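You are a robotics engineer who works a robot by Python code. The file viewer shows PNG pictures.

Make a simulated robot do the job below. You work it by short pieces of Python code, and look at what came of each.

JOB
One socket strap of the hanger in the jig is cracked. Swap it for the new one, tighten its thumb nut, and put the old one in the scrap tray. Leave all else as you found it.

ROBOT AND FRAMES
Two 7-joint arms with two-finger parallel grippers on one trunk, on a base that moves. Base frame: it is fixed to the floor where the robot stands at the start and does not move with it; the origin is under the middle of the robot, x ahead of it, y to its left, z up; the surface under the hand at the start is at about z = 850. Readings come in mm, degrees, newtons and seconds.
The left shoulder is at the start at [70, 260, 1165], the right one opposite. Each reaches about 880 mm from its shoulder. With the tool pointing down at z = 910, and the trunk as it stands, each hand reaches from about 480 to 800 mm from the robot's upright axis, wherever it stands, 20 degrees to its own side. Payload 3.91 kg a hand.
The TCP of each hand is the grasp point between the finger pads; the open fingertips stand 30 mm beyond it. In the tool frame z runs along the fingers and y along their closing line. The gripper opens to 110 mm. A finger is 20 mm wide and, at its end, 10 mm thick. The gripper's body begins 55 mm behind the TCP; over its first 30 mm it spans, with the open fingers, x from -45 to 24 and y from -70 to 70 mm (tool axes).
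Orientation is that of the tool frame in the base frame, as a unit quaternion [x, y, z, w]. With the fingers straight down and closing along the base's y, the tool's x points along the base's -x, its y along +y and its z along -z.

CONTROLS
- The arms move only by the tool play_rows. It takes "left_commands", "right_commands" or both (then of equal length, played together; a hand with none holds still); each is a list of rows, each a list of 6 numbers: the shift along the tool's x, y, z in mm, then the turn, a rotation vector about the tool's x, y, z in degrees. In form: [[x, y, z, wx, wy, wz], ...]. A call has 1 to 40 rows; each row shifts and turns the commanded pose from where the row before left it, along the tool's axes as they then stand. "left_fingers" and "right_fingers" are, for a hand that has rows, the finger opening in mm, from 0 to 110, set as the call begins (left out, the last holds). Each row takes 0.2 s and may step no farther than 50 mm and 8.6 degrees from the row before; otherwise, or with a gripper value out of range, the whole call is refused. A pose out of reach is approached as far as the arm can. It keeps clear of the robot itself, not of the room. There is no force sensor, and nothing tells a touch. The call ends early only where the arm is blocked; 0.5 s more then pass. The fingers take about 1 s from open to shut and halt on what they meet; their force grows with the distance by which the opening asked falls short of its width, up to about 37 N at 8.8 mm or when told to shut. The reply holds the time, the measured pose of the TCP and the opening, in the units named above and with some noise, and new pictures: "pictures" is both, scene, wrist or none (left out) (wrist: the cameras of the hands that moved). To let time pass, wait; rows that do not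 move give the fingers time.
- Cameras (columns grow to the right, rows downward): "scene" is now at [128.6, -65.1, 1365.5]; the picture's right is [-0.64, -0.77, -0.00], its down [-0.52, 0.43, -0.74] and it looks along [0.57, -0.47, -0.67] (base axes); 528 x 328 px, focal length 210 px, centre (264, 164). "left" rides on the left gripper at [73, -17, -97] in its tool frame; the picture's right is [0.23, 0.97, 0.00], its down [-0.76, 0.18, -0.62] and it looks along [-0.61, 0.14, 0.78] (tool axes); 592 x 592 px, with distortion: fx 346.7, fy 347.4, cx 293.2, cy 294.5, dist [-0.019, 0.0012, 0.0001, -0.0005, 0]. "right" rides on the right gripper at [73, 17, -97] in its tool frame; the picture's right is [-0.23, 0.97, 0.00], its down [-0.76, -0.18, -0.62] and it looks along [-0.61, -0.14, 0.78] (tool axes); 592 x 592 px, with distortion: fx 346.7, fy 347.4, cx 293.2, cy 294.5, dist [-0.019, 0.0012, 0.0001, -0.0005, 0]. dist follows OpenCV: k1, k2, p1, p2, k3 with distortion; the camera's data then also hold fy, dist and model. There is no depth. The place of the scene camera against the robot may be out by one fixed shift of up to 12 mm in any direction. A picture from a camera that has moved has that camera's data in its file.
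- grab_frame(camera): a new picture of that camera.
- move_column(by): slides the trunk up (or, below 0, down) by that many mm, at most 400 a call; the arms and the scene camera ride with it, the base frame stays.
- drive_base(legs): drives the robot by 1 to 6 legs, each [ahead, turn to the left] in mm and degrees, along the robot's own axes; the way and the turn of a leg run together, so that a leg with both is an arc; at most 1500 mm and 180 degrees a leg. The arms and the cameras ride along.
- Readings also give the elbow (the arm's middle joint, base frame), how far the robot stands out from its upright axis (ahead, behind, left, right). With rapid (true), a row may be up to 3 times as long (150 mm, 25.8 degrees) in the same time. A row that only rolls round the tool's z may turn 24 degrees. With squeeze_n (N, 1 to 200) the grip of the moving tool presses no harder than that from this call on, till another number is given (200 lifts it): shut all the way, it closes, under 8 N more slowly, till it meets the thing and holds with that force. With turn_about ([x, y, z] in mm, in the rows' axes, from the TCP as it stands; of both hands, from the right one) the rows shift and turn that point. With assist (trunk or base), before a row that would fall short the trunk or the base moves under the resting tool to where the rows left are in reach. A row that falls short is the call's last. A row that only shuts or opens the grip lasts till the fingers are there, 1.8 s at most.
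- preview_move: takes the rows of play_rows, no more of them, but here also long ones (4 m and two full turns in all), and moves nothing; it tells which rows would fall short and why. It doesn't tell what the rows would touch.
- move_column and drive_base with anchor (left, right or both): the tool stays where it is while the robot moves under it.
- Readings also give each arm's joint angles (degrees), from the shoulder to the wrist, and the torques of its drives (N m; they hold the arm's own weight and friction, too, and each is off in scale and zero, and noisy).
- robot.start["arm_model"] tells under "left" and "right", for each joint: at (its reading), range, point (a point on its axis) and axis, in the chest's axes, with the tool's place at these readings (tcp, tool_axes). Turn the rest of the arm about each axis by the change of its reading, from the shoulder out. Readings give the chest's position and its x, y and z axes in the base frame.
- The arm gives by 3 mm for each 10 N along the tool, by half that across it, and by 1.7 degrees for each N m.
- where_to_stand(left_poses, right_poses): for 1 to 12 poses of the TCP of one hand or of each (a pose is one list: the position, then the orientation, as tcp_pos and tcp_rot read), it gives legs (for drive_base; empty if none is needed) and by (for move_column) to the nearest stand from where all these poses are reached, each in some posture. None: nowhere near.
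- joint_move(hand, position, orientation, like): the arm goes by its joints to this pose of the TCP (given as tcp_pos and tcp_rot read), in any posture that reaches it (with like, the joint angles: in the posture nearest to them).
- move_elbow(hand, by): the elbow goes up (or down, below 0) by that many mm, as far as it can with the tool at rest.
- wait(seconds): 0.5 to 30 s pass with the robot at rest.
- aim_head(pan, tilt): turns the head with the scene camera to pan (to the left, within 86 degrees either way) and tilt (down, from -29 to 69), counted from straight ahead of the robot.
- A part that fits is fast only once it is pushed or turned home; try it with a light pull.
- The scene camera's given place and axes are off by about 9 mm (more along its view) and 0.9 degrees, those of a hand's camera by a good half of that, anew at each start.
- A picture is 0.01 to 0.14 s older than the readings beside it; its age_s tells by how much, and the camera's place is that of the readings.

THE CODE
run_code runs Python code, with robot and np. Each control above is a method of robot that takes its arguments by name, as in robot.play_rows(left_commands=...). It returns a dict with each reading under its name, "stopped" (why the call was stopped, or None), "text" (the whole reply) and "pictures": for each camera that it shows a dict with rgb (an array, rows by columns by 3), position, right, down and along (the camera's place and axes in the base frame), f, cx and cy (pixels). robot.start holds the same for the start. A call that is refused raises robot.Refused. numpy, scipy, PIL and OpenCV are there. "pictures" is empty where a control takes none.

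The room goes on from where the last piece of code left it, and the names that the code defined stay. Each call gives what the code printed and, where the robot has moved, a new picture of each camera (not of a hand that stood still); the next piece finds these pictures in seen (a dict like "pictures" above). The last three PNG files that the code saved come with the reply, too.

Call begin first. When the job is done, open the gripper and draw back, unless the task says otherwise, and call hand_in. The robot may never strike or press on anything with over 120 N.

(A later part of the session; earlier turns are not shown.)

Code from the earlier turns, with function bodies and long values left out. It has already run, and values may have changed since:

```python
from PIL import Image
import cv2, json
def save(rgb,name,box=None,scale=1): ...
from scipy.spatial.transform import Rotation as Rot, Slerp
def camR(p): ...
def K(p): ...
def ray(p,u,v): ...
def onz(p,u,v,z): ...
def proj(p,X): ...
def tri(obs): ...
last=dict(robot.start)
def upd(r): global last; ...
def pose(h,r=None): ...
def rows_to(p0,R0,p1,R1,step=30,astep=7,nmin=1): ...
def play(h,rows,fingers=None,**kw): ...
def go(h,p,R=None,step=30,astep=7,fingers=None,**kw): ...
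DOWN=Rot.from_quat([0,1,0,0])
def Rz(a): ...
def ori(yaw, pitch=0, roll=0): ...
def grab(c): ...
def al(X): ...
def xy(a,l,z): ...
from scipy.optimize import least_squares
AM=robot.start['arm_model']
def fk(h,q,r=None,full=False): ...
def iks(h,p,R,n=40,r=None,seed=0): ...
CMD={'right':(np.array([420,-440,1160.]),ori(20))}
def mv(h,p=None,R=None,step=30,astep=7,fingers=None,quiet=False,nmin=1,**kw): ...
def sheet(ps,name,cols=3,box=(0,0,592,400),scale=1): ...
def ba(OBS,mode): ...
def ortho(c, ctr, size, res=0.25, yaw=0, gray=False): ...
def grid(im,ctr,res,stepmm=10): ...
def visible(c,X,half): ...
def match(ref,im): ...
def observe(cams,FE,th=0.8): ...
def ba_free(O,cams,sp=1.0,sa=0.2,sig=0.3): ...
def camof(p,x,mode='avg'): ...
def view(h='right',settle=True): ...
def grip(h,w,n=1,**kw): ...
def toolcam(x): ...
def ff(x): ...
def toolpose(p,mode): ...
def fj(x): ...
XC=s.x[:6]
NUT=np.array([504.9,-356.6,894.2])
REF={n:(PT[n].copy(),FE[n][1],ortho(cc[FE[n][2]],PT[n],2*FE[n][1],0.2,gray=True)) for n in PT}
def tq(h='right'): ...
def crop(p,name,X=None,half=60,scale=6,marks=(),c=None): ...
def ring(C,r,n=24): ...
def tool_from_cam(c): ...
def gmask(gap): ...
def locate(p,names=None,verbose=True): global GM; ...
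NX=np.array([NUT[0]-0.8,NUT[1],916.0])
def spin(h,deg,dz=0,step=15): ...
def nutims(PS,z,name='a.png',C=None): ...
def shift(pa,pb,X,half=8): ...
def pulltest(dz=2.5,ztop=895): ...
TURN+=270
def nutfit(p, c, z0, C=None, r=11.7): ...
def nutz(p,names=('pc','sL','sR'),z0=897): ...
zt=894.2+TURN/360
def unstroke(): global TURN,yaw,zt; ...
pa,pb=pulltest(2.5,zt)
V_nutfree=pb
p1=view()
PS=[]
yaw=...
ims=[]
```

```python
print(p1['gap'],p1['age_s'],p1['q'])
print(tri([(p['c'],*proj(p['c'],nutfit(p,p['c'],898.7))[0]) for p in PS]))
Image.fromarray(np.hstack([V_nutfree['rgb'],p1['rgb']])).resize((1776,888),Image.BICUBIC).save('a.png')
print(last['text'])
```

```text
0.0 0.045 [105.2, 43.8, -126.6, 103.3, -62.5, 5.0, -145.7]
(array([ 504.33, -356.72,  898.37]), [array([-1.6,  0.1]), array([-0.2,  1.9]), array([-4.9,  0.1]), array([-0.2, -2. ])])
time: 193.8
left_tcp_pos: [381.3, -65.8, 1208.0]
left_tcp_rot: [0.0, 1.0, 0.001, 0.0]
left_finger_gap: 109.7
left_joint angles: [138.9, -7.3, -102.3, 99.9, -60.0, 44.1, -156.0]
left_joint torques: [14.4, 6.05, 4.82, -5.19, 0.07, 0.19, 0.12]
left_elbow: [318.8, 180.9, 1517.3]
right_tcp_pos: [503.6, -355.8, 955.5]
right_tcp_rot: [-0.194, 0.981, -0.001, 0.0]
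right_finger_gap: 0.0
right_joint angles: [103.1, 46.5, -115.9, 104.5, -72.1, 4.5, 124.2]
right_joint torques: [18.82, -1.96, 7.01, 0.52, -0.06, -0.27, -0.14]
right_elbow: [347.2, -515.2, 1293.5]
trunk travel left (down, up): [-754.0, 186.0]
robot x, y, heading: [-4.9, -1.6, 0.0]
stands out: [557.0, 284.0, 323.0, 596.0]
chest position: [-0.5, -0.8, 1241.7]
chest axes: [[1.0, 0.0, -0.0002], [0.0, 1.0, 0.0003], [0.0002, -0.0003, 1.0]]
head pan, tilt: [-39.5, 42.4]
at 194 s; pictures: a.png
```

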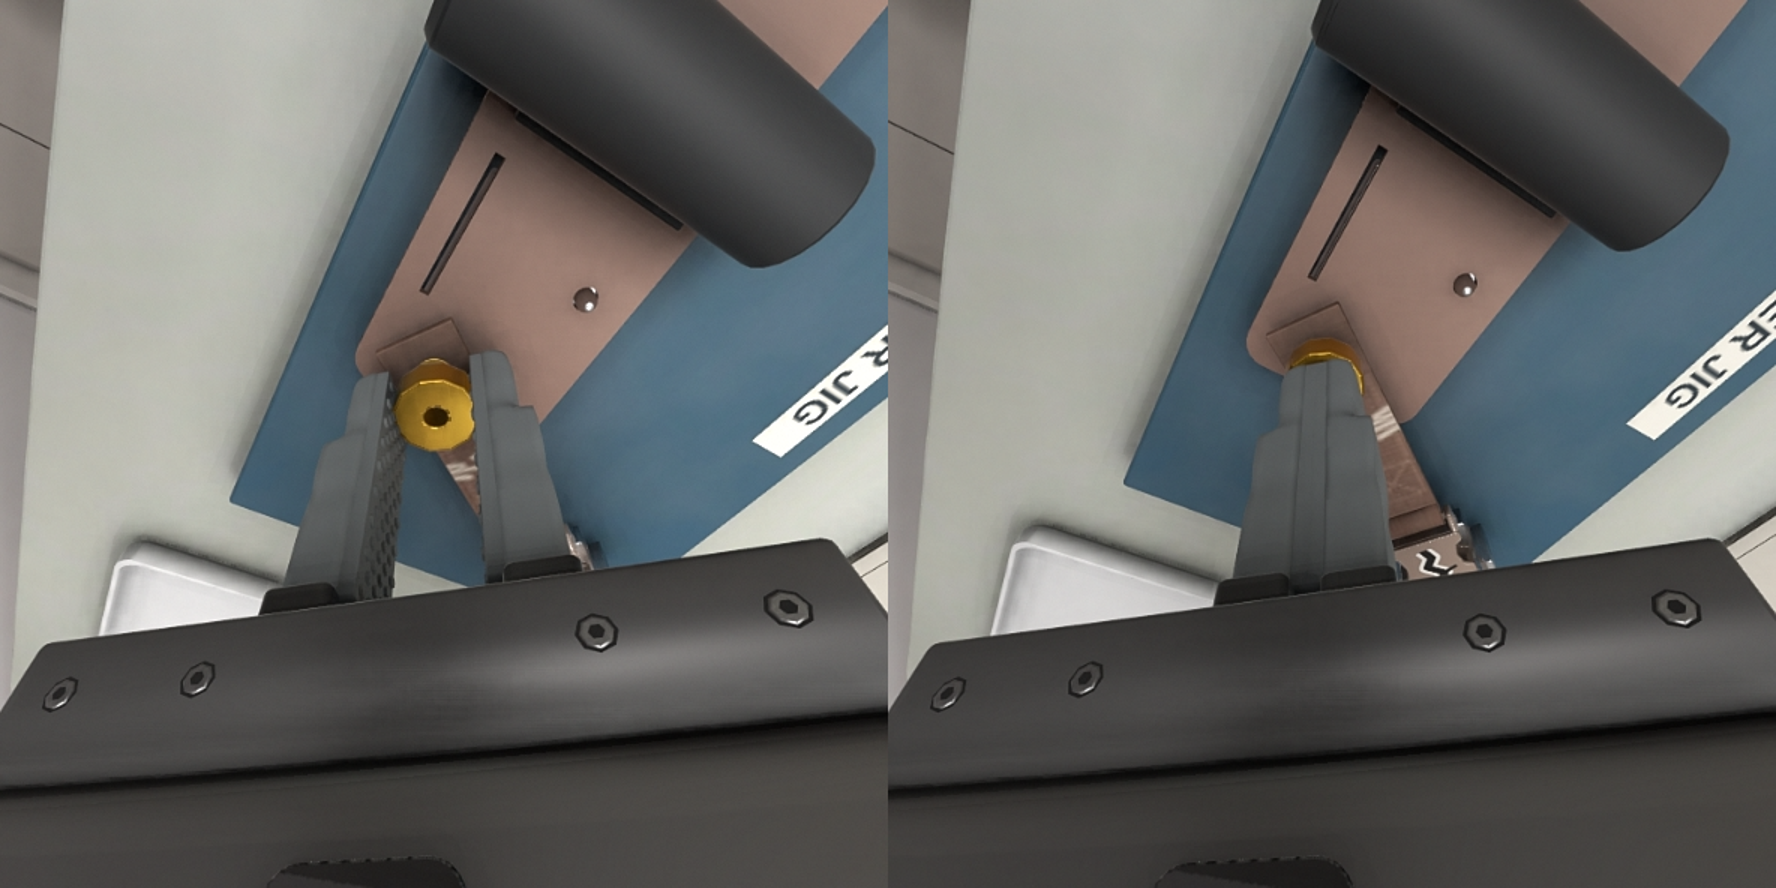

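```python
grip('right',38)
mv('right',[504.6,-356.6,930],step=8)
mv('right',[504.6,-356.6,915.5],step=5)
p=view(); locate(p); print(nutz(p,z0=898.5))
```

```text
gap 37.7 [504.5, -356.6, 955.4]
right at [ 504.2 -355.1  929.5] err [-0.4  1.5 -0.5] ang [-0.11 -0.02 -0.13] gap 37.7 j [99.6, 46.0, -117.1, 102.8, -69.0, 1.9, 123.2]
right at [ 504.3 -355.6  915.9] err [-0.3  1.   0.4] ang [-0.11 -0.02 -0.13] gap 37.7 j [97.7, 45.7, -117.2, 101.7, -67.7, 0.8, 122.4]
vis [ 504.34 -355.56  916.6 ] tip [ 504.38 -355.59  886.6 ] vis-cmd [-0.26  1.04  1.1 ] [-0.06 -0.08 -0.02] tcp [ 504.2 -355.6  916. ] {'crack': 0.0, 'pc': 0.0}
[ 504.81 -355.95  899.52]
at 198 s; pictures: scene, right
```

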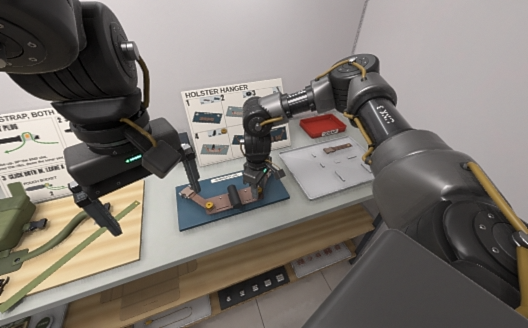

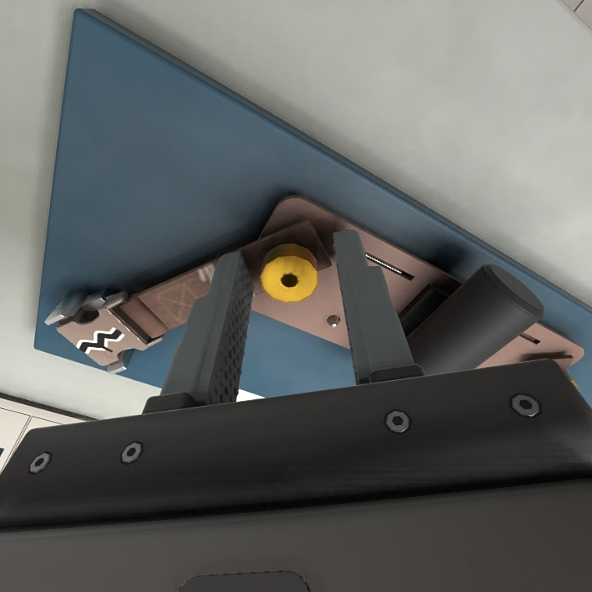

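```python
mv('right',[504.9,-357.3,913.8])
grip('right',0); p=view(); locate(p)
r=spin('right',90,0.3); yaw+=90; print(r['right_finger_gap'],tq())
r=spin('right',180,0.5); yaw+=180; print(r['right_finger_gap'],tq())
ims=[]; pa=view(); locate(pa); ims.append(crop(pa,None,NUT,70,3,c=pa['c']))
for k in range(7):
    r=mv('right',CMD['right'][0]+[0,0,2],quiet=True); g=r['right_finger_gap']
    p=view(); locate(p); ims.append(crop(p,None,NUT,70,3,c=pa['c']))
    print(k,g,p['gap'],tq(),'nut shift',shift(pa,p,[NUT[0],NUT[1],899.5]))
    if p['gap']<19: break
while len(ims)<8: ims.append(ims[0]*0)
Image.fromarray(np.vstack([np.hstack(ims[:4]),np.hstack(ims[4:])])).save('a.png')
```

```text
right at [ 503.8 -357.4  913.6] err [-1.1 -0.1 -0.2] ang [-0.09 -0.13 -0.13] gap 37.7 j [97.5, 45.8, -117.3, 101.7, -67.6, 0.6, 122.2]
gap 21.6 [504.1, -357.6, 913.3]
vis [ 504.53 -356.6   913.69] tip [ 504.63 -356.68  883.69] vis-cmd [-0.37  0.7  -0.11] [-0.17 -0.18 -0.01] tcp [ 504.1 -357.6  913.3] {'crack': 0.3, 'sL': 0.5, 'pc': 0.7}
21.6 [17.86 -2.3   6.64  0.92  0.22 -0.16 -0.13]
21.6 [19.19 -2.11  6.21  0.6  -0.23 -0.02 -0.16]
vis [ 505.21 -357.56  913.72] tip [ 505.32 -357.53  883.72] vis-cmd [ 0.31 -0.26 -0.88] [ 0.07 -0.22  0.19] tcp [ 505.4 -357.9  914.5] {'JIG': 0.1, 'labend': 0.1, 'jc': 0.3, 'sL': 0.6, 'sR': 0.2}
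vis [ 504.93 -357.29  914.68] tip [ 505.01 -357.37  884.68] vis-cmd [ 0.03  0.01 -1.92] [-0.15 -0.15  0.05] tcp [ 504.6 -357.4  914.2] {'JIG': 0.1, 'labend': 0.1, 'jc': 0.3, 'sL': 0.9, 'sR': 0.6}
0 21.6 21.6 [19.92 -1.92  7.29  0.51  0.06 -0.04 -0.16] nut shift (-0.0, 0.0, 1.0)
vis [ 504.29 -356.84  917.47] tip [ 504.41 -356.82  887.47] vis-cmd [-0.61  0.46 -1.13] [ 0.04 -0.21  0.11] tcp [ 504.2 -356.8  917.7] {'JIG': 0.1, 'labend': 0.1, 'jc': 0.4, 'sL': 0.5, 'sR': 0.3}
1 21.6 21.6 [19.03 -1.54  6.86  0.61 -0.1  -0.25 -0.14] nut shift (-0.0, 0.0, 1.0)
vis [ 504.75 -357.3   919.64] tip [ 504.85 -357.3   889.64] vis-cmd [-0.15  0.   -0.96] [ 0.01 -0.2   0.08] tcp [ 504.7 -358.   919.8] {'JIG': 0.1, 'labend': 0.1, 'jc': 0.4, 'sL': 0.5, 'sR': 0.3}
2 21.6 21.6 [19.31 -2.02  6.74  0.39 -0.08 -0.28 -0.13] nut shift (-0.0, 0.0, 1.0)
vis [ 505.65 -356.79  922.7 ] tip [ 505.75 -356.8   892.7 ] vis-cmd [0.75 0.51 0.1 ] [-0.02 -0.18  0.06] tcp [ 505.3 -355.9  921.9] {'JIG': 0.1, 'labend': 0.1, 'jc': 0.2, 'sL': 0.1, 'sR': 0.1}
3 21.6 21.6 [19.03 -1.98  6.83  0.56  0.   -0.26 -0.15] nut shift (-0.0, 0.0, 1.0)
vis [ 504.68 -357.34  923.88] tip [ 504.78 -357.34  893.88] vis-cmd [-0.22 -0.04 -0.72] [-0.   -0.21  0.09] tcp [ 504.1 -357.7  923.5] {'JIG': 0.1, 'labend': 0.1, 'jc': 0.3, 'sL': 0.4, 'sR': 0.3}
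4 21.6 21.6 [19.03 -2.4   7.18  0.22 -0.05 -0.22 -0.11] nut shift (-0.0, 0.0, 1.0)
vis [ 504.93 -357.41  925.67] tip [ 505.02 -357.41  895.67] vis-cmd [ 0.03 -0.11 -0.93] [ 0.   -0.17  0.06] tcp [ 504.2 -358.2  925.2] {'JIG': 0.1, 'labend': 0.1, 'jc': 0.1, 'sL': 0.1, 'sR': 0.1}
5 21.6 21.6 [18.71 -2.1   6.55  0.47 -0.11 -0.23 -0.12] nut shift (-0.0, 0.0, 1.0)
vis [ 505.1  -357.76  927.33] tip [ 505.19 -357.74  897.33] vis-cmd [ 0.2  -0.46 -1.27] [ 0.04 -0.18  0.08] tcp [ 504.7 -357.8  927.5] {'JIG': 0.1, 'labend': 0.1, 'jc': 0.2, 'sL': 0.4, 'sR': 0.3}
6 21.6 21.6 [19.06 -2.37  6.83  0.05 -0.09 -0.23 -0.07] nut shift (-0.0, 0.0, 1.0)
at 212 s; pictures: scene, right, a.png
```

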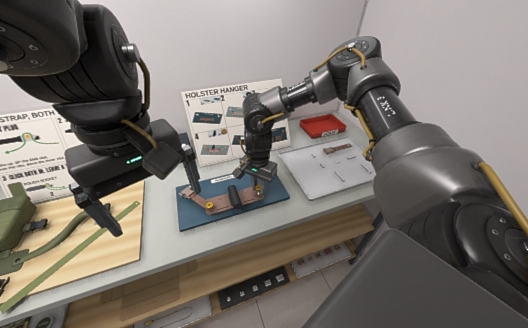

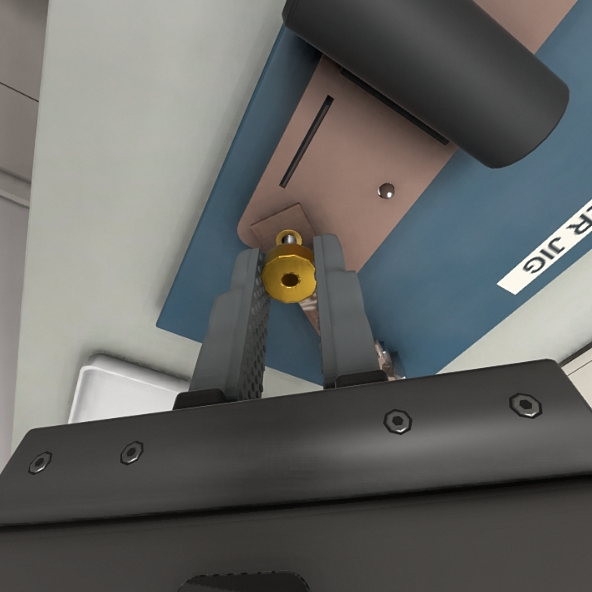

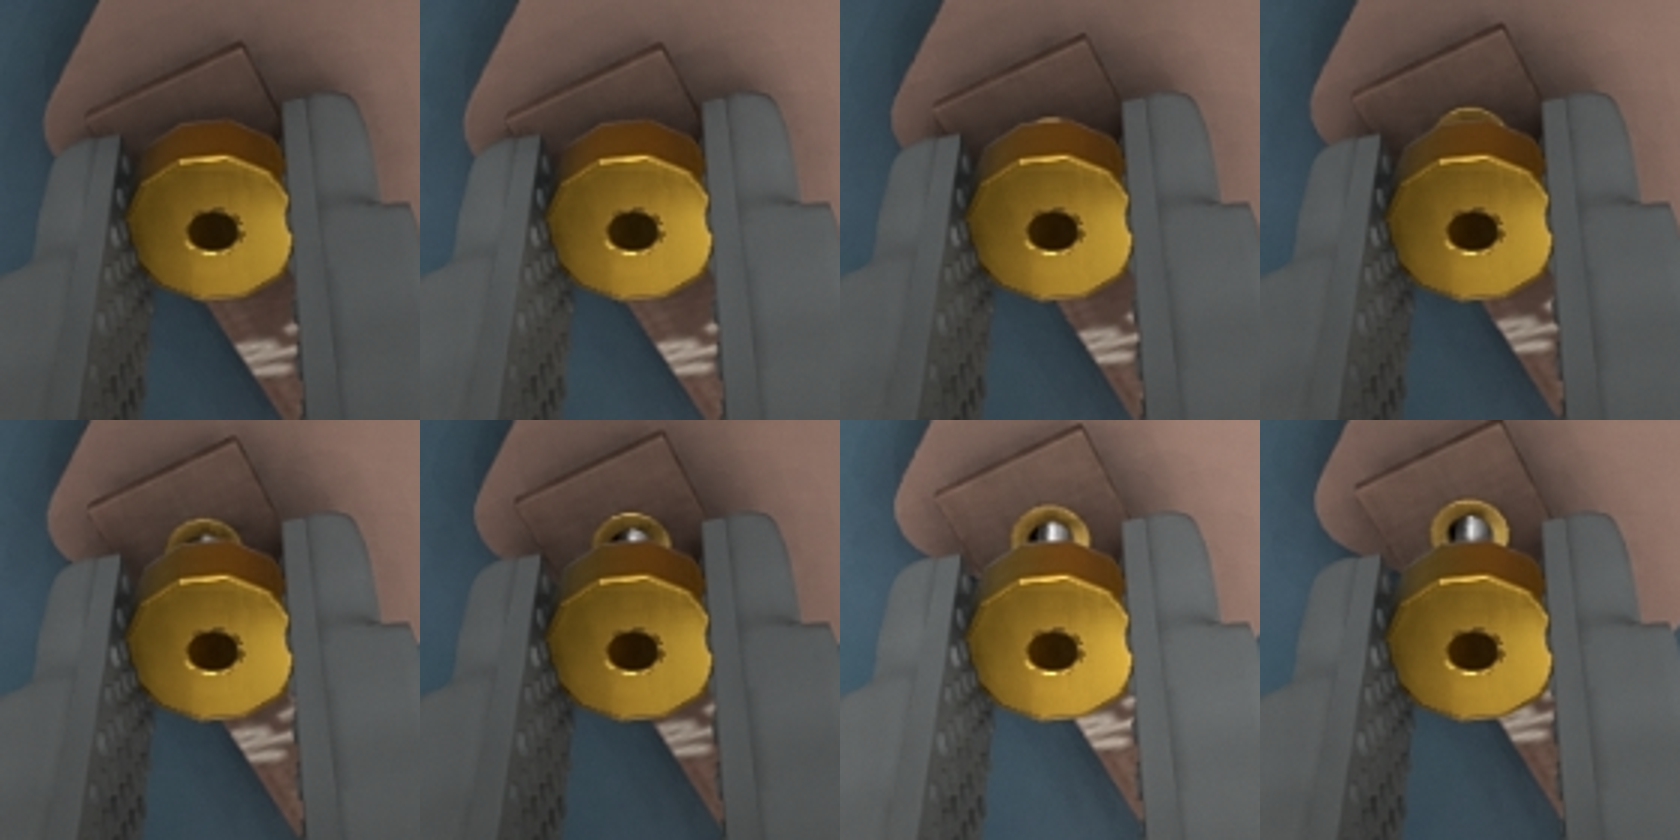

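```python
mv('right',CMD['right'][0]+[0,0,5],step=2.5)
p=view(); locate(p); print(p['gap'])
if p['gap']>19:
    mv('right',[590,-358,933],step=10)
    spin('right',-180,step=12); yaw-=180
    mv('right',[590,-358,903],step=6)
    p=view(); locate(p); print(p['gap'],yaw)
```

```text
right at [ 503.9 -356.9  933.8] err [-1.   0.4  0.2] ang [-0.03 -0.25  0.25] gap 21.6 j [105.1, 44.0, -126.8, 103.7, -62.1, 4.4, -145.4]
vis [ 504.73 -357.45  932.82] tip [ 504.83 -357.43  902.82] vis-cmd [-0.17 -0.15 -0.78] [ 0.03 -0.19  0.11] tcp [ 503.9 -357.1  933.8] {'JIG': 0.1, 'labend': 0.1, 'jc': 0.4, 'sL': 0.4, 'sR': 0.2, 'pc': 0.2}
21.6
right at [ 590.5 -358.3  930.5] err [ 0.5 -0.3 -2.5] ang [-0.03 -0.25  0.25] gap 21.6 j [101.6, 34.2, -127.0, 80.4, -61.3, 14.2, -156.0]
right at [ 589.  -355.9  902.5] err [-1.   2.1 -0.5] ang [0.16 0.03 0.25] gap 21.6 j [91.8, 36.2, -112.4, 75.7, -69.6, 6.6, 17.5]
vis [ 590.43 -357.08  901.83] tip [ 590.36 -356.9   871.83] vis-cmd [ 0.43  0.92 -1.17] [0.35 0.15 0.35] tcp [ 589.  -356.   902.5] {'fray1': 1.4, 'fray2': 0.9, 'JIG': 0.1, 'labend': 0.2, 'GER': 0.2, 'HAN': 0.1, 'sR': 0.3, 'pc': 1.1}
21.6 112.5
at 221 s; pictures: scene, right
```

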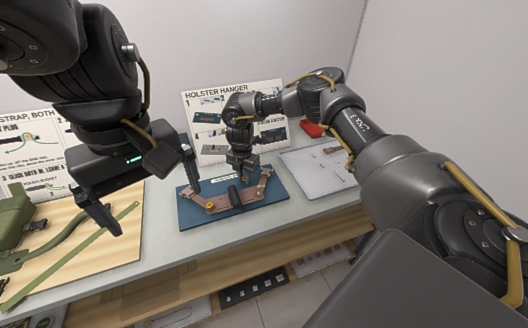

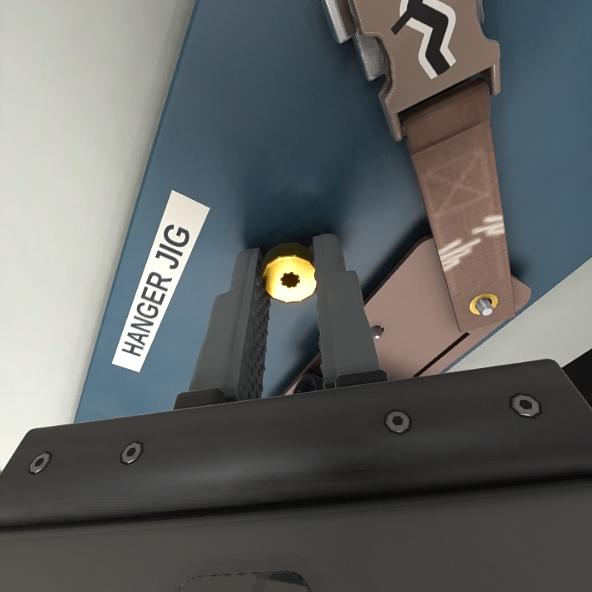

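```python
mv('right',CMD['right'][0]-[0,0,5.3],step=2)
p=view(); locate(p,('JIG','labend','GER','HAN'))
grip('right',32); p=view(); 
mv('right',CMD['right'][0]+[0,0,40],step=8)
p=view(); locate(p,('JIG','labend','GER','HAN','pc','sL','sR')); PN=p
grip('right',70)
PS=[]
for pp,RR in [([520,-375,950],ori(125)),([515,-365,945],ori(215)),([520,-375,945],ori(35)),([535,-385,960],ori(35,-25))]:
    y0=yaw; y1=np.degrees((RR*DOWN.inv()).as_euler('ZYX')[0])%360
    mv('right',pp,RR); p=view(); locate(p,('JIG','labend','GER','HAN','pc','sL','sR','jc')); PS.append(p)
yaw=35
ims=[]
for z in (883,890):
    ctr=np.array([NUT[0],NUT[1],z])
    row=[grid(ortho(p['c'],ctr,32,0.08),ctr,0.08,5) for p in PS]
    for im in row: cv2.drawMarker(im,(200,200),(255,0,0),markerSize=10)
    ims.append(np.hstack(row))
Image.fromarray(np.vstack(ims)).save('a.png')
sheet(PS,'b.png',2,scale=1.4)
```

```text
right at [ 590.1 -357.1  897.6] err [ 0.1  0.9 -0.1] ang [0.06 0.1  0.25] gap 21.6 j [91.2, 36.1, -112.5, 75.2, -69.2, 6.5, 17.3]
vis [ 590.4  -357.77  896.92] tip [ 590.38 -357.75  866.92] vis-cmd [ 0.4   0.23 -0.78] [0.04 0.04 0.22] tcp [ 590.3 -357.4  897.2] {'JIG': 0.0, 'labend': 0.0, 'GER': 0.1, 'HAN': 0.1}
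gap 32.3 [590.6, -358.2, 896.1]
right at [ 589.5 -356.5  935.3] err [-0.5  1.5 -2.4] ang [0.16 0.03 0.25] gap 32.3 j [96.6, 36.5, -114.5, 78.0, -70.8, 9.4, 19.1]
vis [ 590.67 -357.36  936.04] tip [ 590.67 -357.32  906.04] vis-cmd [ 0.67  0.64 -1.66] [0.07 0.   0.16] tcp [ 589.7 -356.7  934.9] {'JIG': 0.1, 'labend': 0.1, 'GER': 0.1, 'HAN': 0.1, 'sR': 0.1, 'pc': 0.2}
gap 70.1 [589.9, -356.8, 935.7]
right at [ 517.8 -373.8  949.1] err [-2.2  1.2 -0.9] ang [-0.   -0.26 -0.03] gap 70.1 j [102.1, 46.7, -117.4, 99.2, -70.3, 5.1, 16.6]
vis [ 518.34 -373.14  950.45] tip [ 518.39 -373.16  920.45] vis-cmd [-1.66  1.86  0.45] [-0.05 -0.09  0.35] tcp [ 517.4 -373.3  949.8] {'JIG': 0.1, 'labend': 0.0, 'GER': 0.1, 'HAN': 0.1, 'jc': 0.6, 'sL': 0.4, 'sR': 0.1, 'pc': 0.5}
right at [ 516.9 -365.1  944.2] err [ 1.9 -0.1 -0.8] ang [-0.03  0.11  0.17] gap 70.1 j [105.9, 43.8, -126.4, 100.8, -63.3, 6.7, -70.3]
vis [ 515.89 -364.61  943.2 ] tip [ 515.86 -364.62  913.2 ] vis-cmd [ 0.89  0.39 -1.8 ] [-0.01  0.06 -0.08] tcp [ 514.7 -365.6  942.5] {'jc': 0.2, 'sL': 0.2, 'sR': 0.3}
right at [ 519.9 -374.5  944.5] err [-0.1  0.5 -0.5] ang [-0.07 -0.14  0.38] gap 70.1 j [100.7, 46.9, -115.6, 98.5, -71.3, 4.5, 105.5]
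vis [ 520.61 -374.24  944.12] tip [ 520.63 -374.26  914.12] vis-cmd [ 0.61  0.76 -0.88] [-0.03 -0.03  0.09] tcp [ 519.8 -374.7  944.6] {'JIG': 0.1, 'labend': 0.1, 'GER': 0.1, 'pc': 0.1}
right at [ 534.8 -385.9  959.2] err [-0.2 -0.9 -0.8] ang [0.11 0.1  0.02] gap 70.1 j [104.8, 23.0, -137.6, 73.6, -80.2, 29.4, 95.2]
vis [ 535.06 -384.26  960.47] tip [ 524.62 -391.47  933.28] vis-cmd [0.06 0.74 0.47] [ 0.1   0.1  -0.06] tcp [ 533.8 -385.   959.3] {'jc': 0.2, 'pc': 0.2}
at 239 s; pictures: scene, right, a.png, b.png
```

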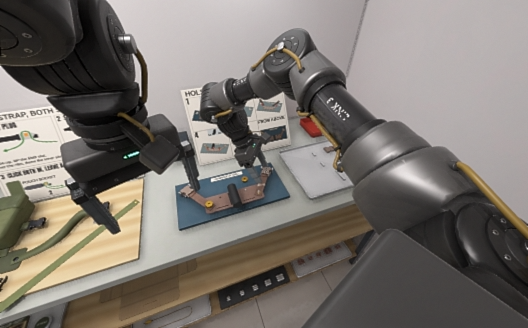

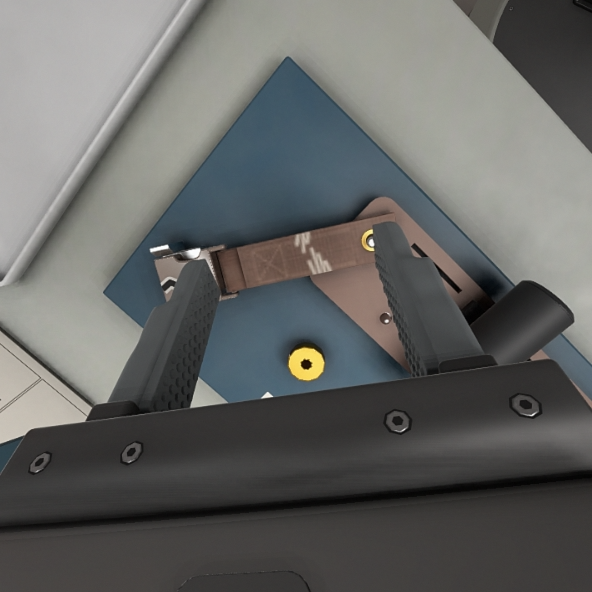

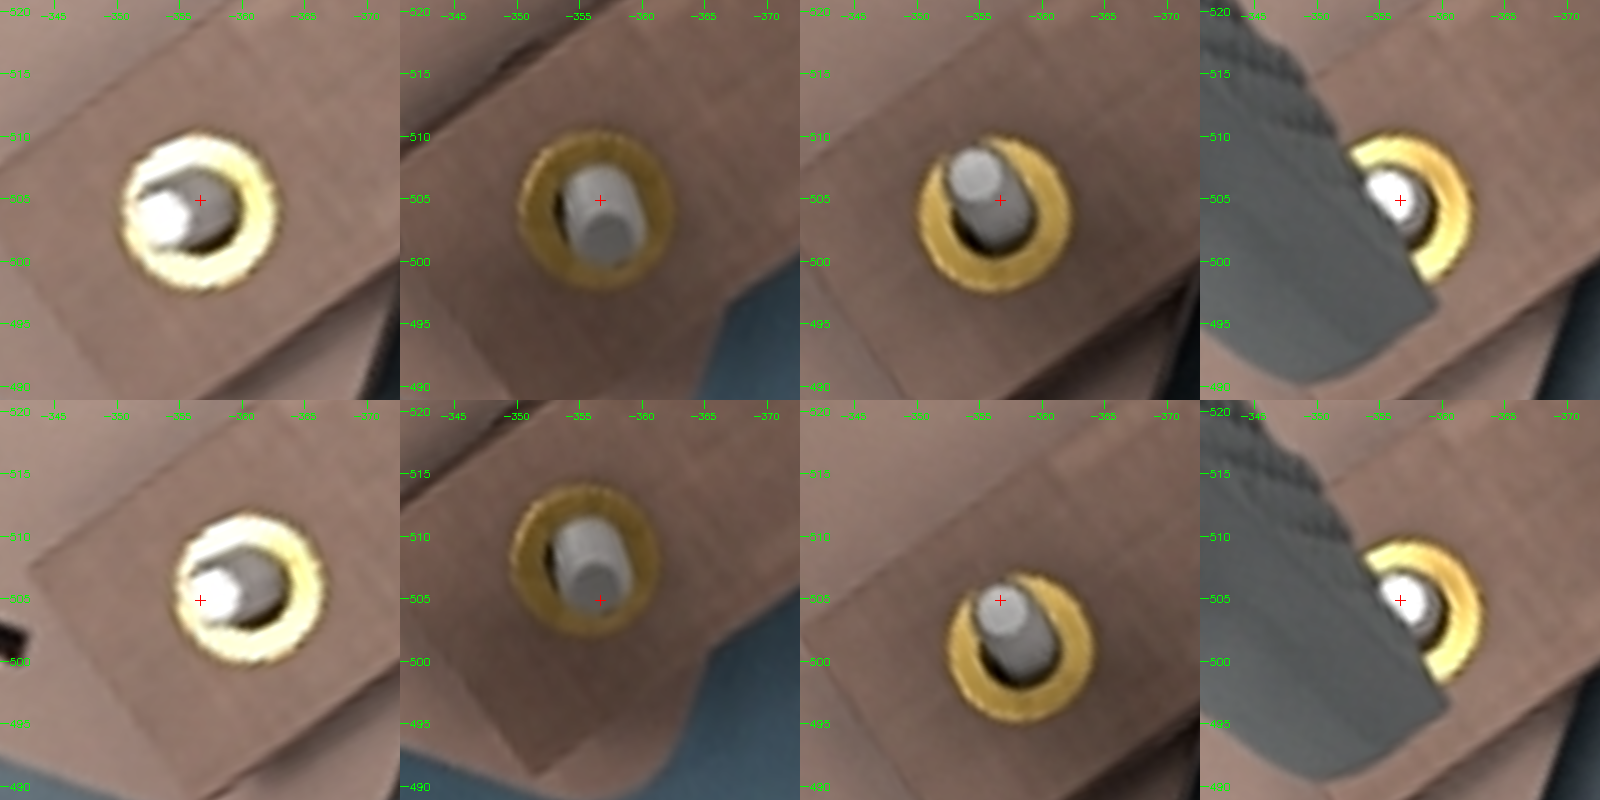

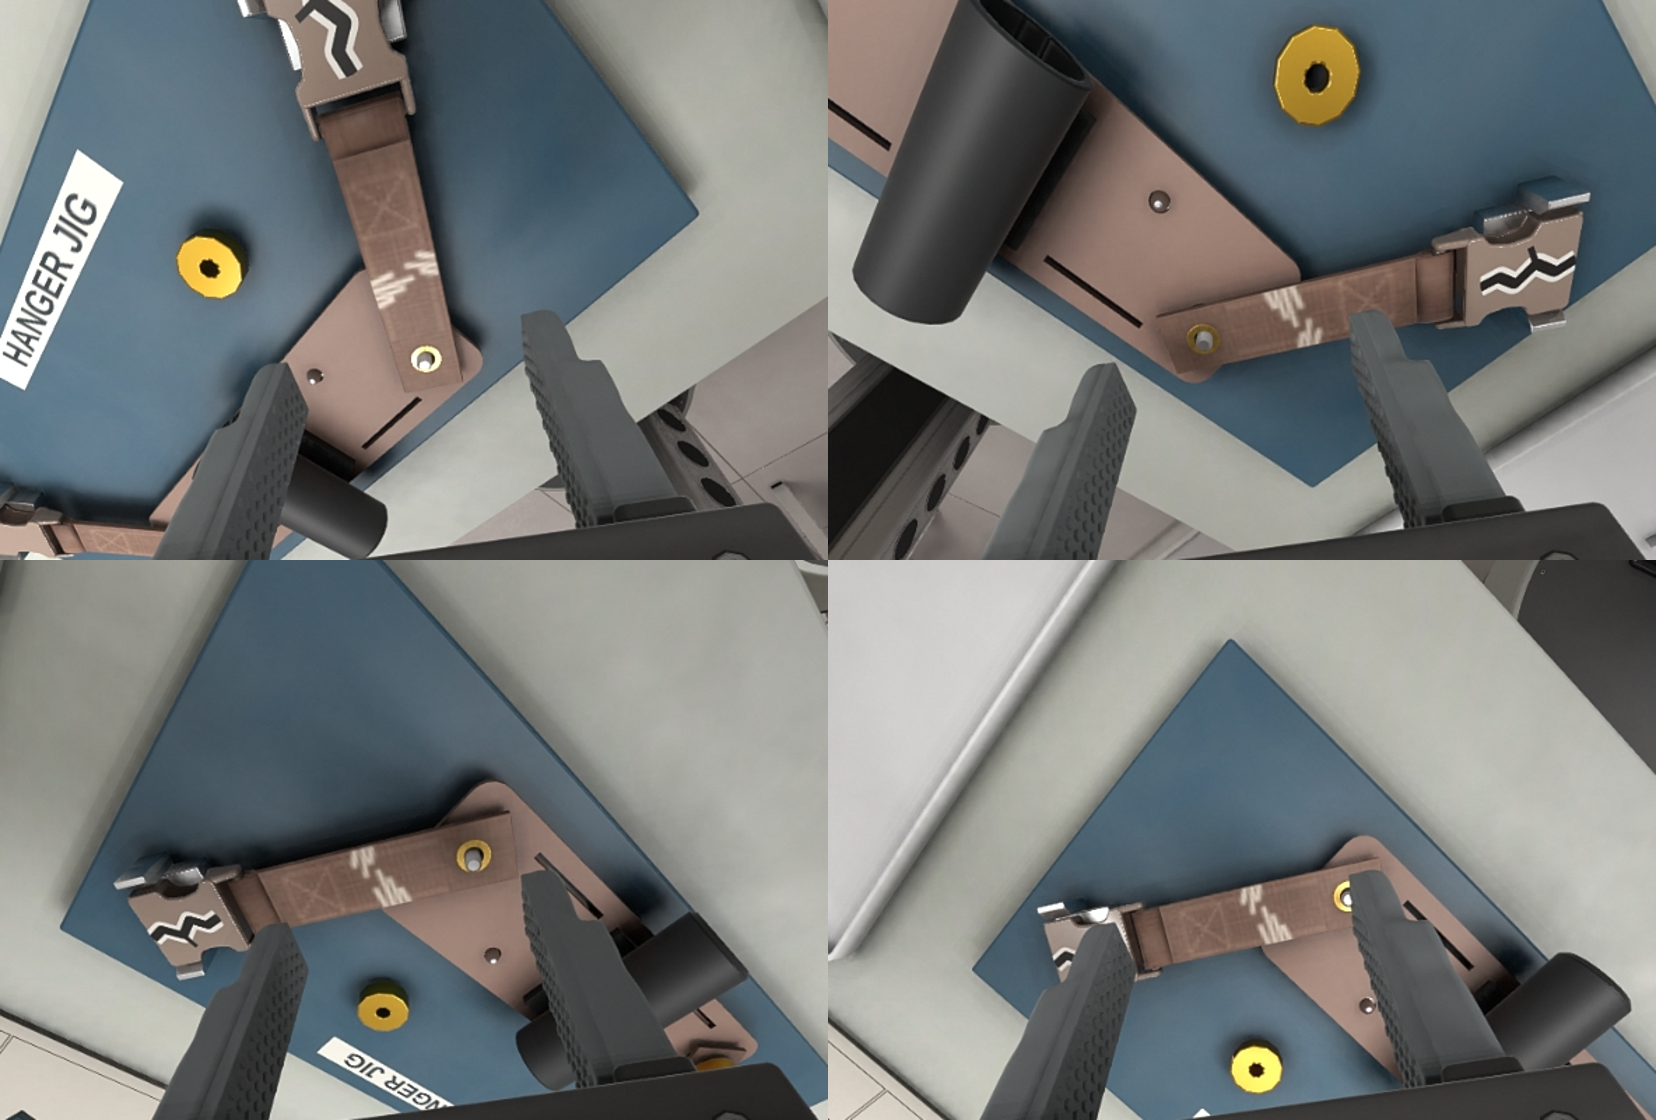

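```python
mv('right',[500,-420,1060],ori(60))
def ik1(h,p,R,q0,r,w=0.02):
    rg=np.array(AM[h]['range']); q0=np.clip(q0,rg[:,0]+1,rg[:,1]-1)
    def f(q):
        pp,RR=fk(h,q,r); return np.r_[pp-p,np.degrees((RR*R.inv()).as_rotvec())*3,w*(q-q0)[:6]]
    s=least_squares(f,q0,bounds=(rg[:,0],rg[:,1]),max_nfev=60)
    return s.x,np.linalg.norm(s.fun[:6]),fk(h,s.x,r,True)[2][3]
T={'nut':([505,-357,915],ori(22.5),120),'strap':([541,-408,905],ori(304.7),-160),'new':([503,-812,888],ori(71),0),'scrap':(list(xy(925,-640,890)),ori(71),0),'scrap2':(list(xy(915,-640,890)),Rz(-19.2)*Rot.from_euler('y',-15,degrees=True)*ori(90),0)}
for (a,l,hd,z) in [(120,-120,0,1245),(140,-150,0,1200),(140,-150,10,1200),(140,-200,0,1200),(140,-200,-10,1200)]:
    b=xy(a,l,z); r={'chest position':b,'chest axes':Rz(hd).as_matrix().T}
    print(a,l,hd,z,b)
    for n,(pp,RR,j7) in T.items():
        q,e,el=ik1('right',np.array(pp,float),RR,np.array([103,44,-123,95,-65,8,j7]),r); print('   ',n,q.round(),round(e,1),al(el).round())
print(robot.where_to_stand(right_poses=[list(map(float,pp))+list(RR.as_quat()) for n,(pp,RR,_) in T.items() if n!='scrap2'])['text'])
```

```text
right at [ 498.6 -418.2 1057.9] err [-1.4  1.8 -2.1] ang [-0.04 -0.16  0.51] gap 70.1 j [125.4, 49.9, -131.2, 103.9, -72.4, 18.2, 78.3]
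120 -120 0 1245 [  73.86 -152.79 1245.  ]
    nut [  99.   28. -120.  121.  -64.   -5.  157.] 0.0 [ 648. -373. 1287.]
    strap [  99.   34. -122.  113.  -63.   -3. -139.] 0.0 [ 643. -415. 1280.]
    new [ 100.   71. -129.   74.  -63.   11.   23.] 0.0 [ 527. -623. 1252.]
    scrap [  79.   43. -147.   11.  -36.   53.   27.] 42.6 [ 616. -480. 1163.]
    scrap2 [  77.   44. -147.   10.  -26.   53.   34.] 1.9 [ 609. -491. 1154.]
140 -150 0 1200 [  82.88 -187.7  1200.  ]
    nut [ 105.   23. -116.  124.  -66.    0.  166.] 0.0 [ 663. -373. 1278.]
    strap [ 104.   30. -119.  118.  -65.    1. -130.] 0.0 [ 662. -420. 1269.]
    new [ 109.   74. -126.   86.  -72.    6.   29.] 0.0 [ 527. -669. 1223.]
    scrap [  87.   42. -147.   16.  -52.   52.   17.] 24.6 [ 646. -501. 1161.]
    scrap2 [  95.   54. -132.   40.  -50.   27.   18.] 0.0 [ 615. -570. 1202.]
140 -150 10 1200 [  82.88 -187.7  1200.  ]
    nut [ 121.   23. -146.  134.  -40.   -4.  172.] 0.5 [ 669. -302. 1362.]
    strap [ 106.   44. -122.  128.  -67.   -3. -125.] 0.0 [ 695. -416. 1266.]
    new [ 107.   93. -115.   89.  -82.   -1.   24.] 0.0 [ 521. -670. 1189.]
    scrap [  86.   54. -147.   15.  -56.   55.   11.] 13.0 [ 676. -487. 1157.]
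    scrap2 [ 101.   73. -128.   49.  -55.   18.   12.] 0.0 [ 618. -587. 1206.]
140 -200 0 1200 [  66.44 -234.92 1200.  ]
    nut [ 104.   16. -115.  117.  -66.    3.  167.] 0.0 [ 660. -375. 1277.]
    strap [ 103.   23. -117.  112.  -65.    3. -128.] 0.0 [ 665. -421. 1268.]
    new [ 108.   71. -127.   92.  -71.    5.   39.] 0.0 [ 544. -705. 1229.]
    scrap [  89.   38. -147.   18.  -56.   51.   19.] 15.1 [ 655. -527. 1167.]
    scrap2 [  97.   55. -127.   50.  -53.   18.   23.] 0.0 [ 614. -622. 1211.]
140 -200 -10 1200 [  66.44 -234.92 1200.  ]
    nut [ 103.    5. -113.  106.  -66.    6.  158.] 0.0 [ 619. -387. 1273.]
    strap [ 102.   10. -115.  100.  -65.    7. -135.] 0.0 [ 624. -424. 1264.]
    new [ 104.   53. -126.   84.  -66.   11.   40.] 0.0 [ 539. -689. 1241.]
    scrap [  88.   26. -147.   18.  -49.   49.   26.] 32.9 [ 618. -536. 1164.]
    scrap2 [  94.   33. -139.   34.  -44.   33.   30.] 0.0 [ 605. -581. 1197.]
legs: [[0.0, -90.0], [525.0, 0.0], [0.0, 105.0]]
by: -100.0
at 241 s; pictures: scene, right
```

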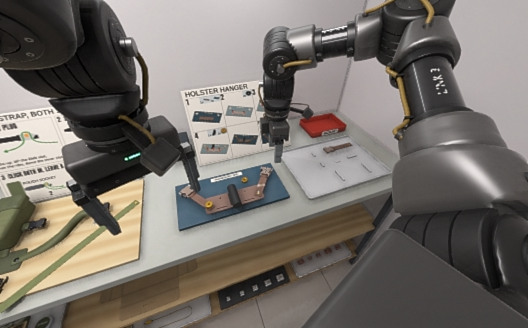

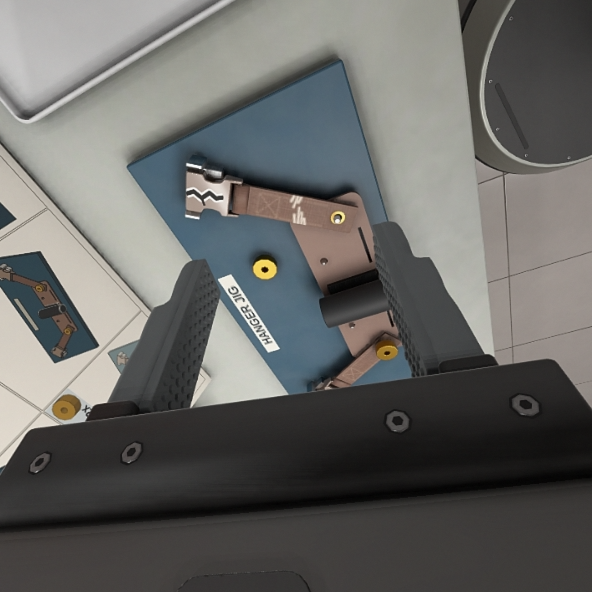

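```python
mv('right',[420,-370,1150],ori(20))
print(last['text'])
ims=[]
for pan,tilt in ((80,35),(20,60)):
    r=upd(robot.aim_head(pan=pan,tilt=tilt)); ims.append(r['pictures']['scene']['rgb'])
save(np.hstack(ims),'a.png',None,1.7)
r=upd(robot.aim_head(pan=-39.5,tilt=42.3))
pl=grab('left'); save(pl['rgb'],'b.png',None,1.5)
```

```text
right at [ 416.3 -369.5 1149.9] err [-3.7  0.5 -0.1] ang [ 0.27 -0.19  0.04] gap 70.1 j [143.0, 50.9, -129.1, 123.8, -76.9, 28.3, 135.0]
time: 242.9
left_tcp_pos: [380.8, -65.6, 1208.6]
left_tcp_rot: [0.0, 1.0, 0.001, 0.0]
left_finger_gap: 109.7
left_joint angles: [138.5, -7.4, -102.4, 100.2, -59.9, 43.6, -155.8]
left_joint torques: [15.14, 6.68, 4.8, -4.97, 0.08, 0.08, 0.14]
left_elbow: [322.2, 181.1, 1516.9]
right_tcp_pos: [416.3, -369.5, 1149.9]
right_tcp_rot: [-0.174, 0.985, 0.002, 0.002]
right_finger_gap: 70.1
right_joint angles: [143.0, 50.9, -129.1, 123.8, -76.9, 28.3, 135.0]
right_joint torques: [13.22, -7.05, 6.64, -2.18, -0.04, -0.15, -0.19]
right_elbow: [237.8, -539.4, 1439.8]
right joints allow a turn about the tool's z of: [30.0, -300.0]
trunk travel left (down, up): [-754.0, 186.0]
robot x, y, heading: [-4.9, -1.6, 0.0]
stands out: [468.0, 284.0, 324.0, 617.0]
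chest position: [-0.1, 0.1, 1244.8]
chest axes: [[1.0, 0.0, 0.0002], [0.0, 1.0, -0.0002], [-0.0002, 0.0002, 1.0]]
head pan, tilt: [-39.5, 42.4]
at 249 s; pictures: scene, right, a.png, b.png
```

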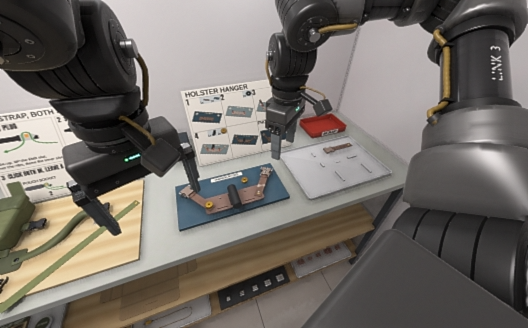

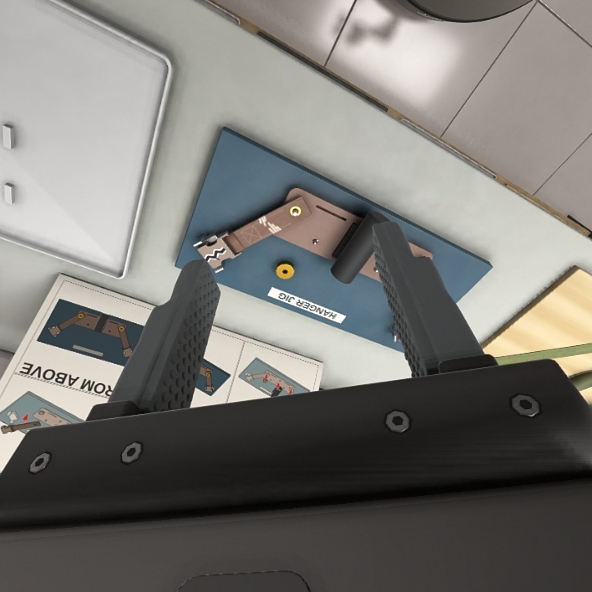

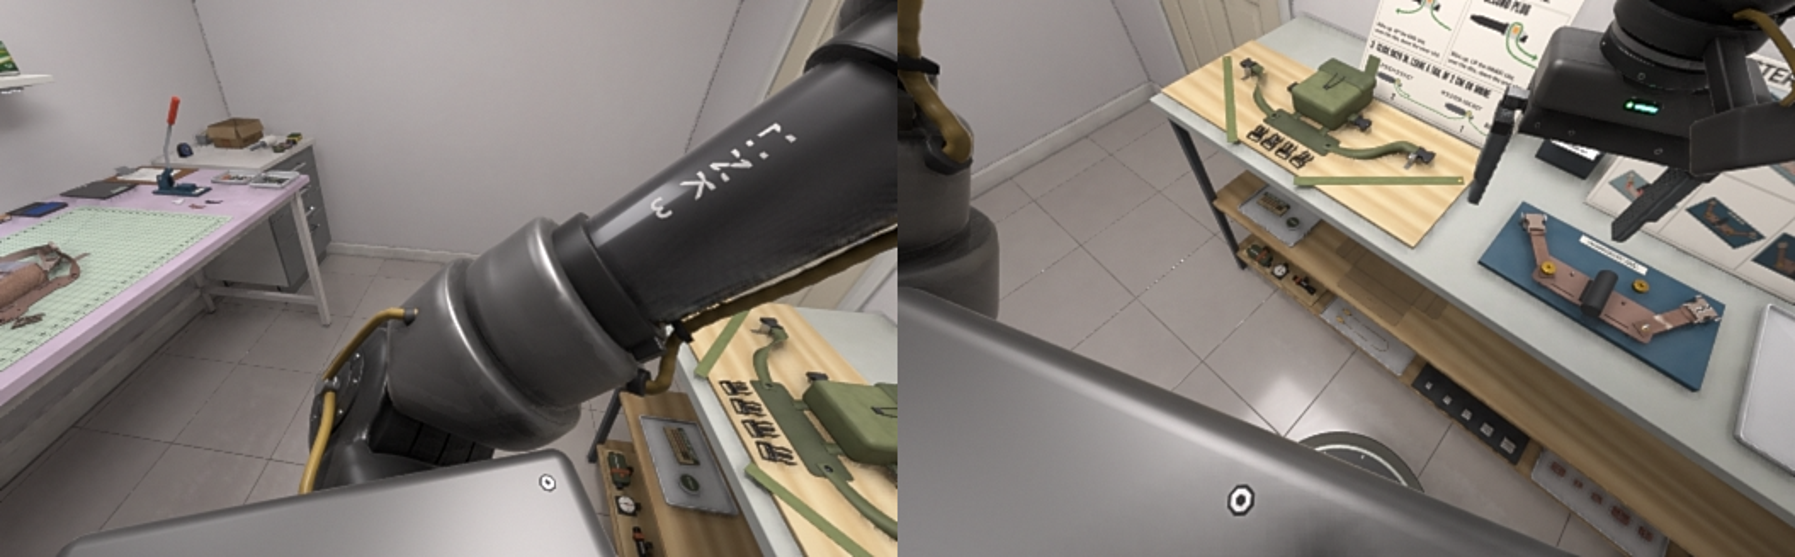

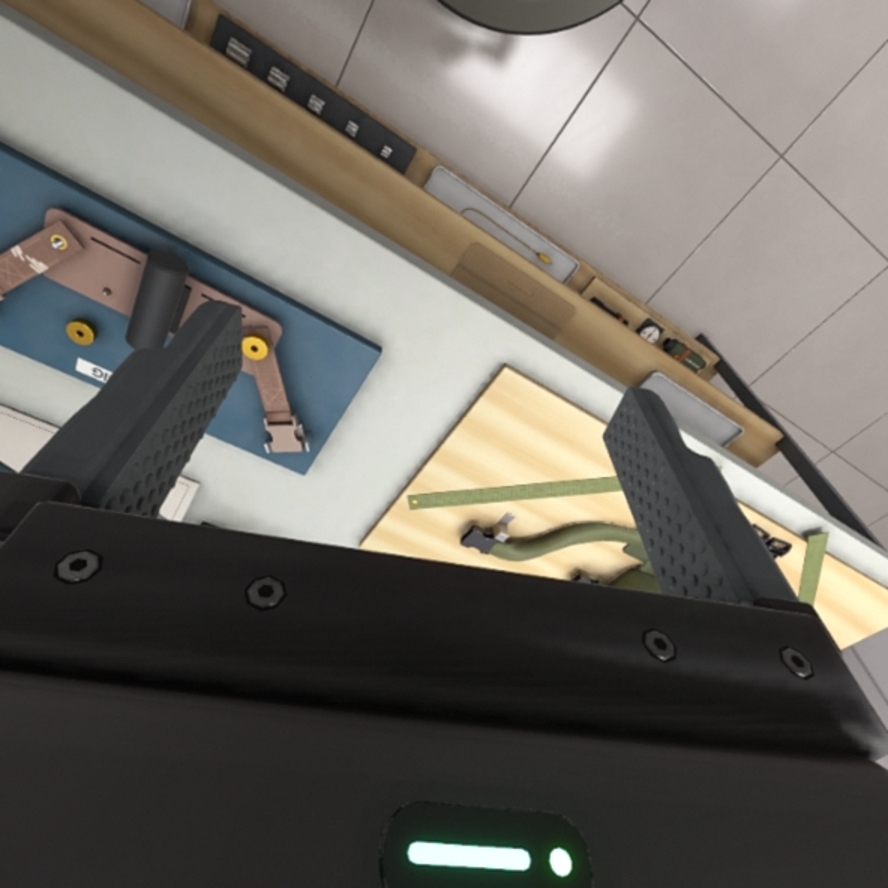

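```python
p=view(); c=camof(p,XC)
print([al(onz(c,u,v,850)) for u,v in ((400,116),(560,212),(250,28))])
r=upd(robot.drive_base(legs=[[0,114.3],[-202,0],[0,-114.3]])); print(r['text'])
b=r['robot x, y, heading']; print(al([b[0],b[1],0]))
```

```text
[array([ 463.27, -113.51,  850.  ]), array([461.74, 130.69, 850.  ]), array([ 464.05, -281.09,  850.  ])]
time: 260.5
left_tcp_pos: [466.7, -243.2, 1210.1]
left_tcp_rot: [-0.009, 1.0, 0.0, 0.0]
left_finger_gap: 109.7
left_joint angles: [138.6, -7.4, -102.4, 100.0, -59.9, 43.7, -155.9]
left_joint torques: [14.95, 6.81, 4.75, -5.41, 0.08, 0.14, 0.11]
left_elbow: [398.7, 3.5, 1518.6]
right_tcp_pos: [507.8, -548.2, 1150.2]
right_tcp_rot: [-0.184, 0.983, 0.0, 0.0]
right_finger_gap: 70.1
right_joint angles: [142.8, 50.8, -128.7, 123.6, -77.3, 28.4, 134.7]
right_joint torques: [12.9, -8.39, 5.96, -2.02, -0.11, -0.34, -0.16]
right_elbow: [334.4, -720.8, 1437.5]
trunk travel left (down, up): [-755.0, 185.0]
robot x, y, heading: [80.9, -186.3, 0.8]
stands out: [469.0, 284.0, 324.0, 617.0]
chest position: [84.2, -184.8, 1243.7]
chest axes: [[0.9999, 0.0173, -0.0001], [-0.0173, 0.9999, 0.0001], [0.0001, -0.0001, 1.0]]
head pan, tilt: [-39.6, 42.4]
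[ 137.67 -149.33    0.  ]
at 261 s; pictures: scene, right, left
```

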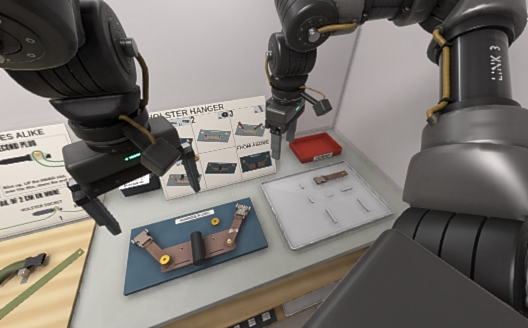

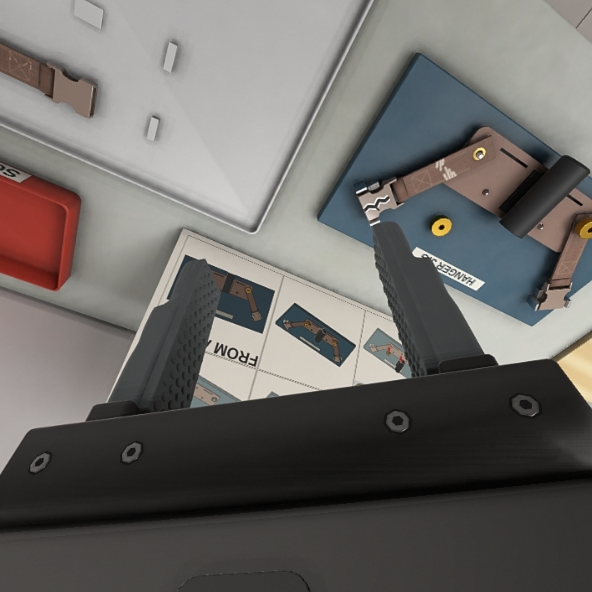

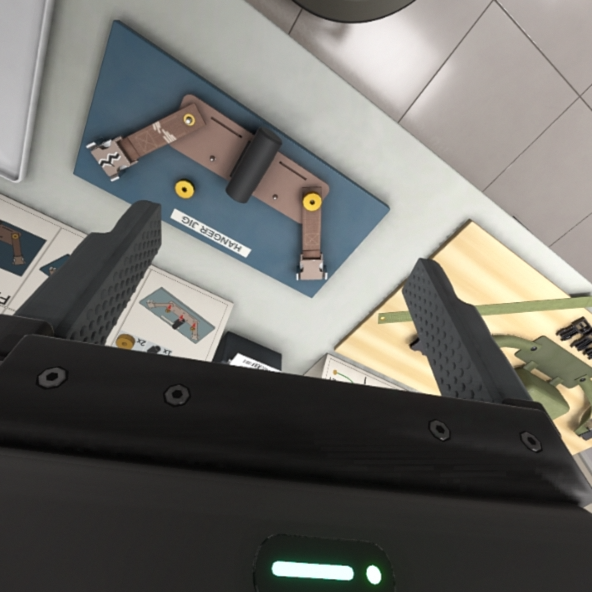

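```python
def sync(h): CMD[h]=pose(h)
sync('left'); sync('right')
mv('left',[490,20,1210])
r=upd(robot.move_column(by=-35)); sync('left'); sync('right')
mv('right',[530,-420,1000],ori(60))
p=view(); JN=('JIG','labend','GER','HAN','pc','sL','sR','jc'); locate(p,JN)
mv('right',[541,-408,960],ori(125))
p=view(); locate(p,JN)
spin('right',179.7)
p=view(); locate(p,JN); print(last['text'])
```

```text
left at [ 488.2   17.4 1209.5] err [-1.8 -2.6 -0.5] ang [0. 0. 0.] gap 109.7 j [160.6, 14.6, -146.8, 124.8, -30.7, 41.6, -172.7]
right at [ 527.1 -418.9 1001.3] err [-2.9  1.1  1.3] ang [-0.1  -0.06  0.  ] gap 70.1 j [121.2, 33.0, -124.2, 125.5, -62.4, 12.1, 118.6]
vis [ 528.11 -418.9  1001.08] tip [ 528.05 -418.93  971.08] vis-cmd [-1.89  1.1   1.08] [-0.05  0.12 -0.05] tcp [ 527.3 -418.9 1001.3] {'JIG': 0.1, 'GER': 0.1, 'HAN': 0.1, 'pc': 0.2}
right at [ 541.1 -408.6  961.2] err [ 0.1 -0.6  1.2] ang [0.05 0.1  0.23] gap 70.1 j [114.5, 30.5, -124.8, 121.4, -60.9, 7.2, 52.1]
vis [ 540.52 -407.36  961.03] tip [ 540.45 -407.34  931.03] vis-cmd [-0.48  0.64  1.03] [0.04 0.13 0.05] tcp [ 540.9 -408.3  961.2] {'JIG': 0.1, 'labend': 0.1, 'GER': 0.1, 'HAN': 0.0, 'jc': 0.6, 'sL': 0.4, 'sR': 0.0, 'pc': 0.4}
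vis [ 539.84 -407.05  960.67] tip [ 539.81 -407.13  930.67] vis-cmd [-1.16  0.95  0.67] [-0.17  0.05 -0.13] tcp [ 541.1 -407.2  960.9] {'JIG': 0.1, 'labend': 0.2, 'GER': 0.2, 'jc': 0.2, 'pc': 0.3}
time: 272.9
left_tcp_pos: [488.2, 18.8, 1174.7]
left_tcp_rot: [-0.009, 1.0, 0.0, 0.0]
left_finger_gap: 109.7
left_joint angles: [160.7, 14.7, -146.6, 124.6, -31.0, 42.0, -172.7]
left_joint torques: [12.54, -1.91, 2.64, -5.52, 0.1, 0.16, 0.15]
left_elbow: [295.5, 160.0, 1548.3]
right_tcp_pos: [541.1, -407.2, 960.9]
right_tcp_rot: [0.464, 0.886, -0.002, 0.001]
right_finger_gap: 70.1
right_joint angles: [114.9, 30.3, -124.7, 121.8, -61.2, 7.5, -126.8]
right_joint torques: [18.33, -1.52, 6.42, -0.15, -0.1, -0.26, -0.08]
right_elbow: [477.6, -610.1, 1334.1]
trunk travel left (down, up): [-720.0, 220.0]
robot x, y, heading: [80.9, -186.3, 0.8]
stands out: [512.0, 284.0, 412.0, 507.0]
chest position: [84.5, -185.3, 1207.1]
chest axes: [[0.9998, 0.0177, -0.0002], [-0.0177, 0.9998, 0.0001], [0.0002, -0.0001, 1.0]]
head pan, tilt: [-39.6, 42.4]
at 273 s; pictures: scene, right, left
```

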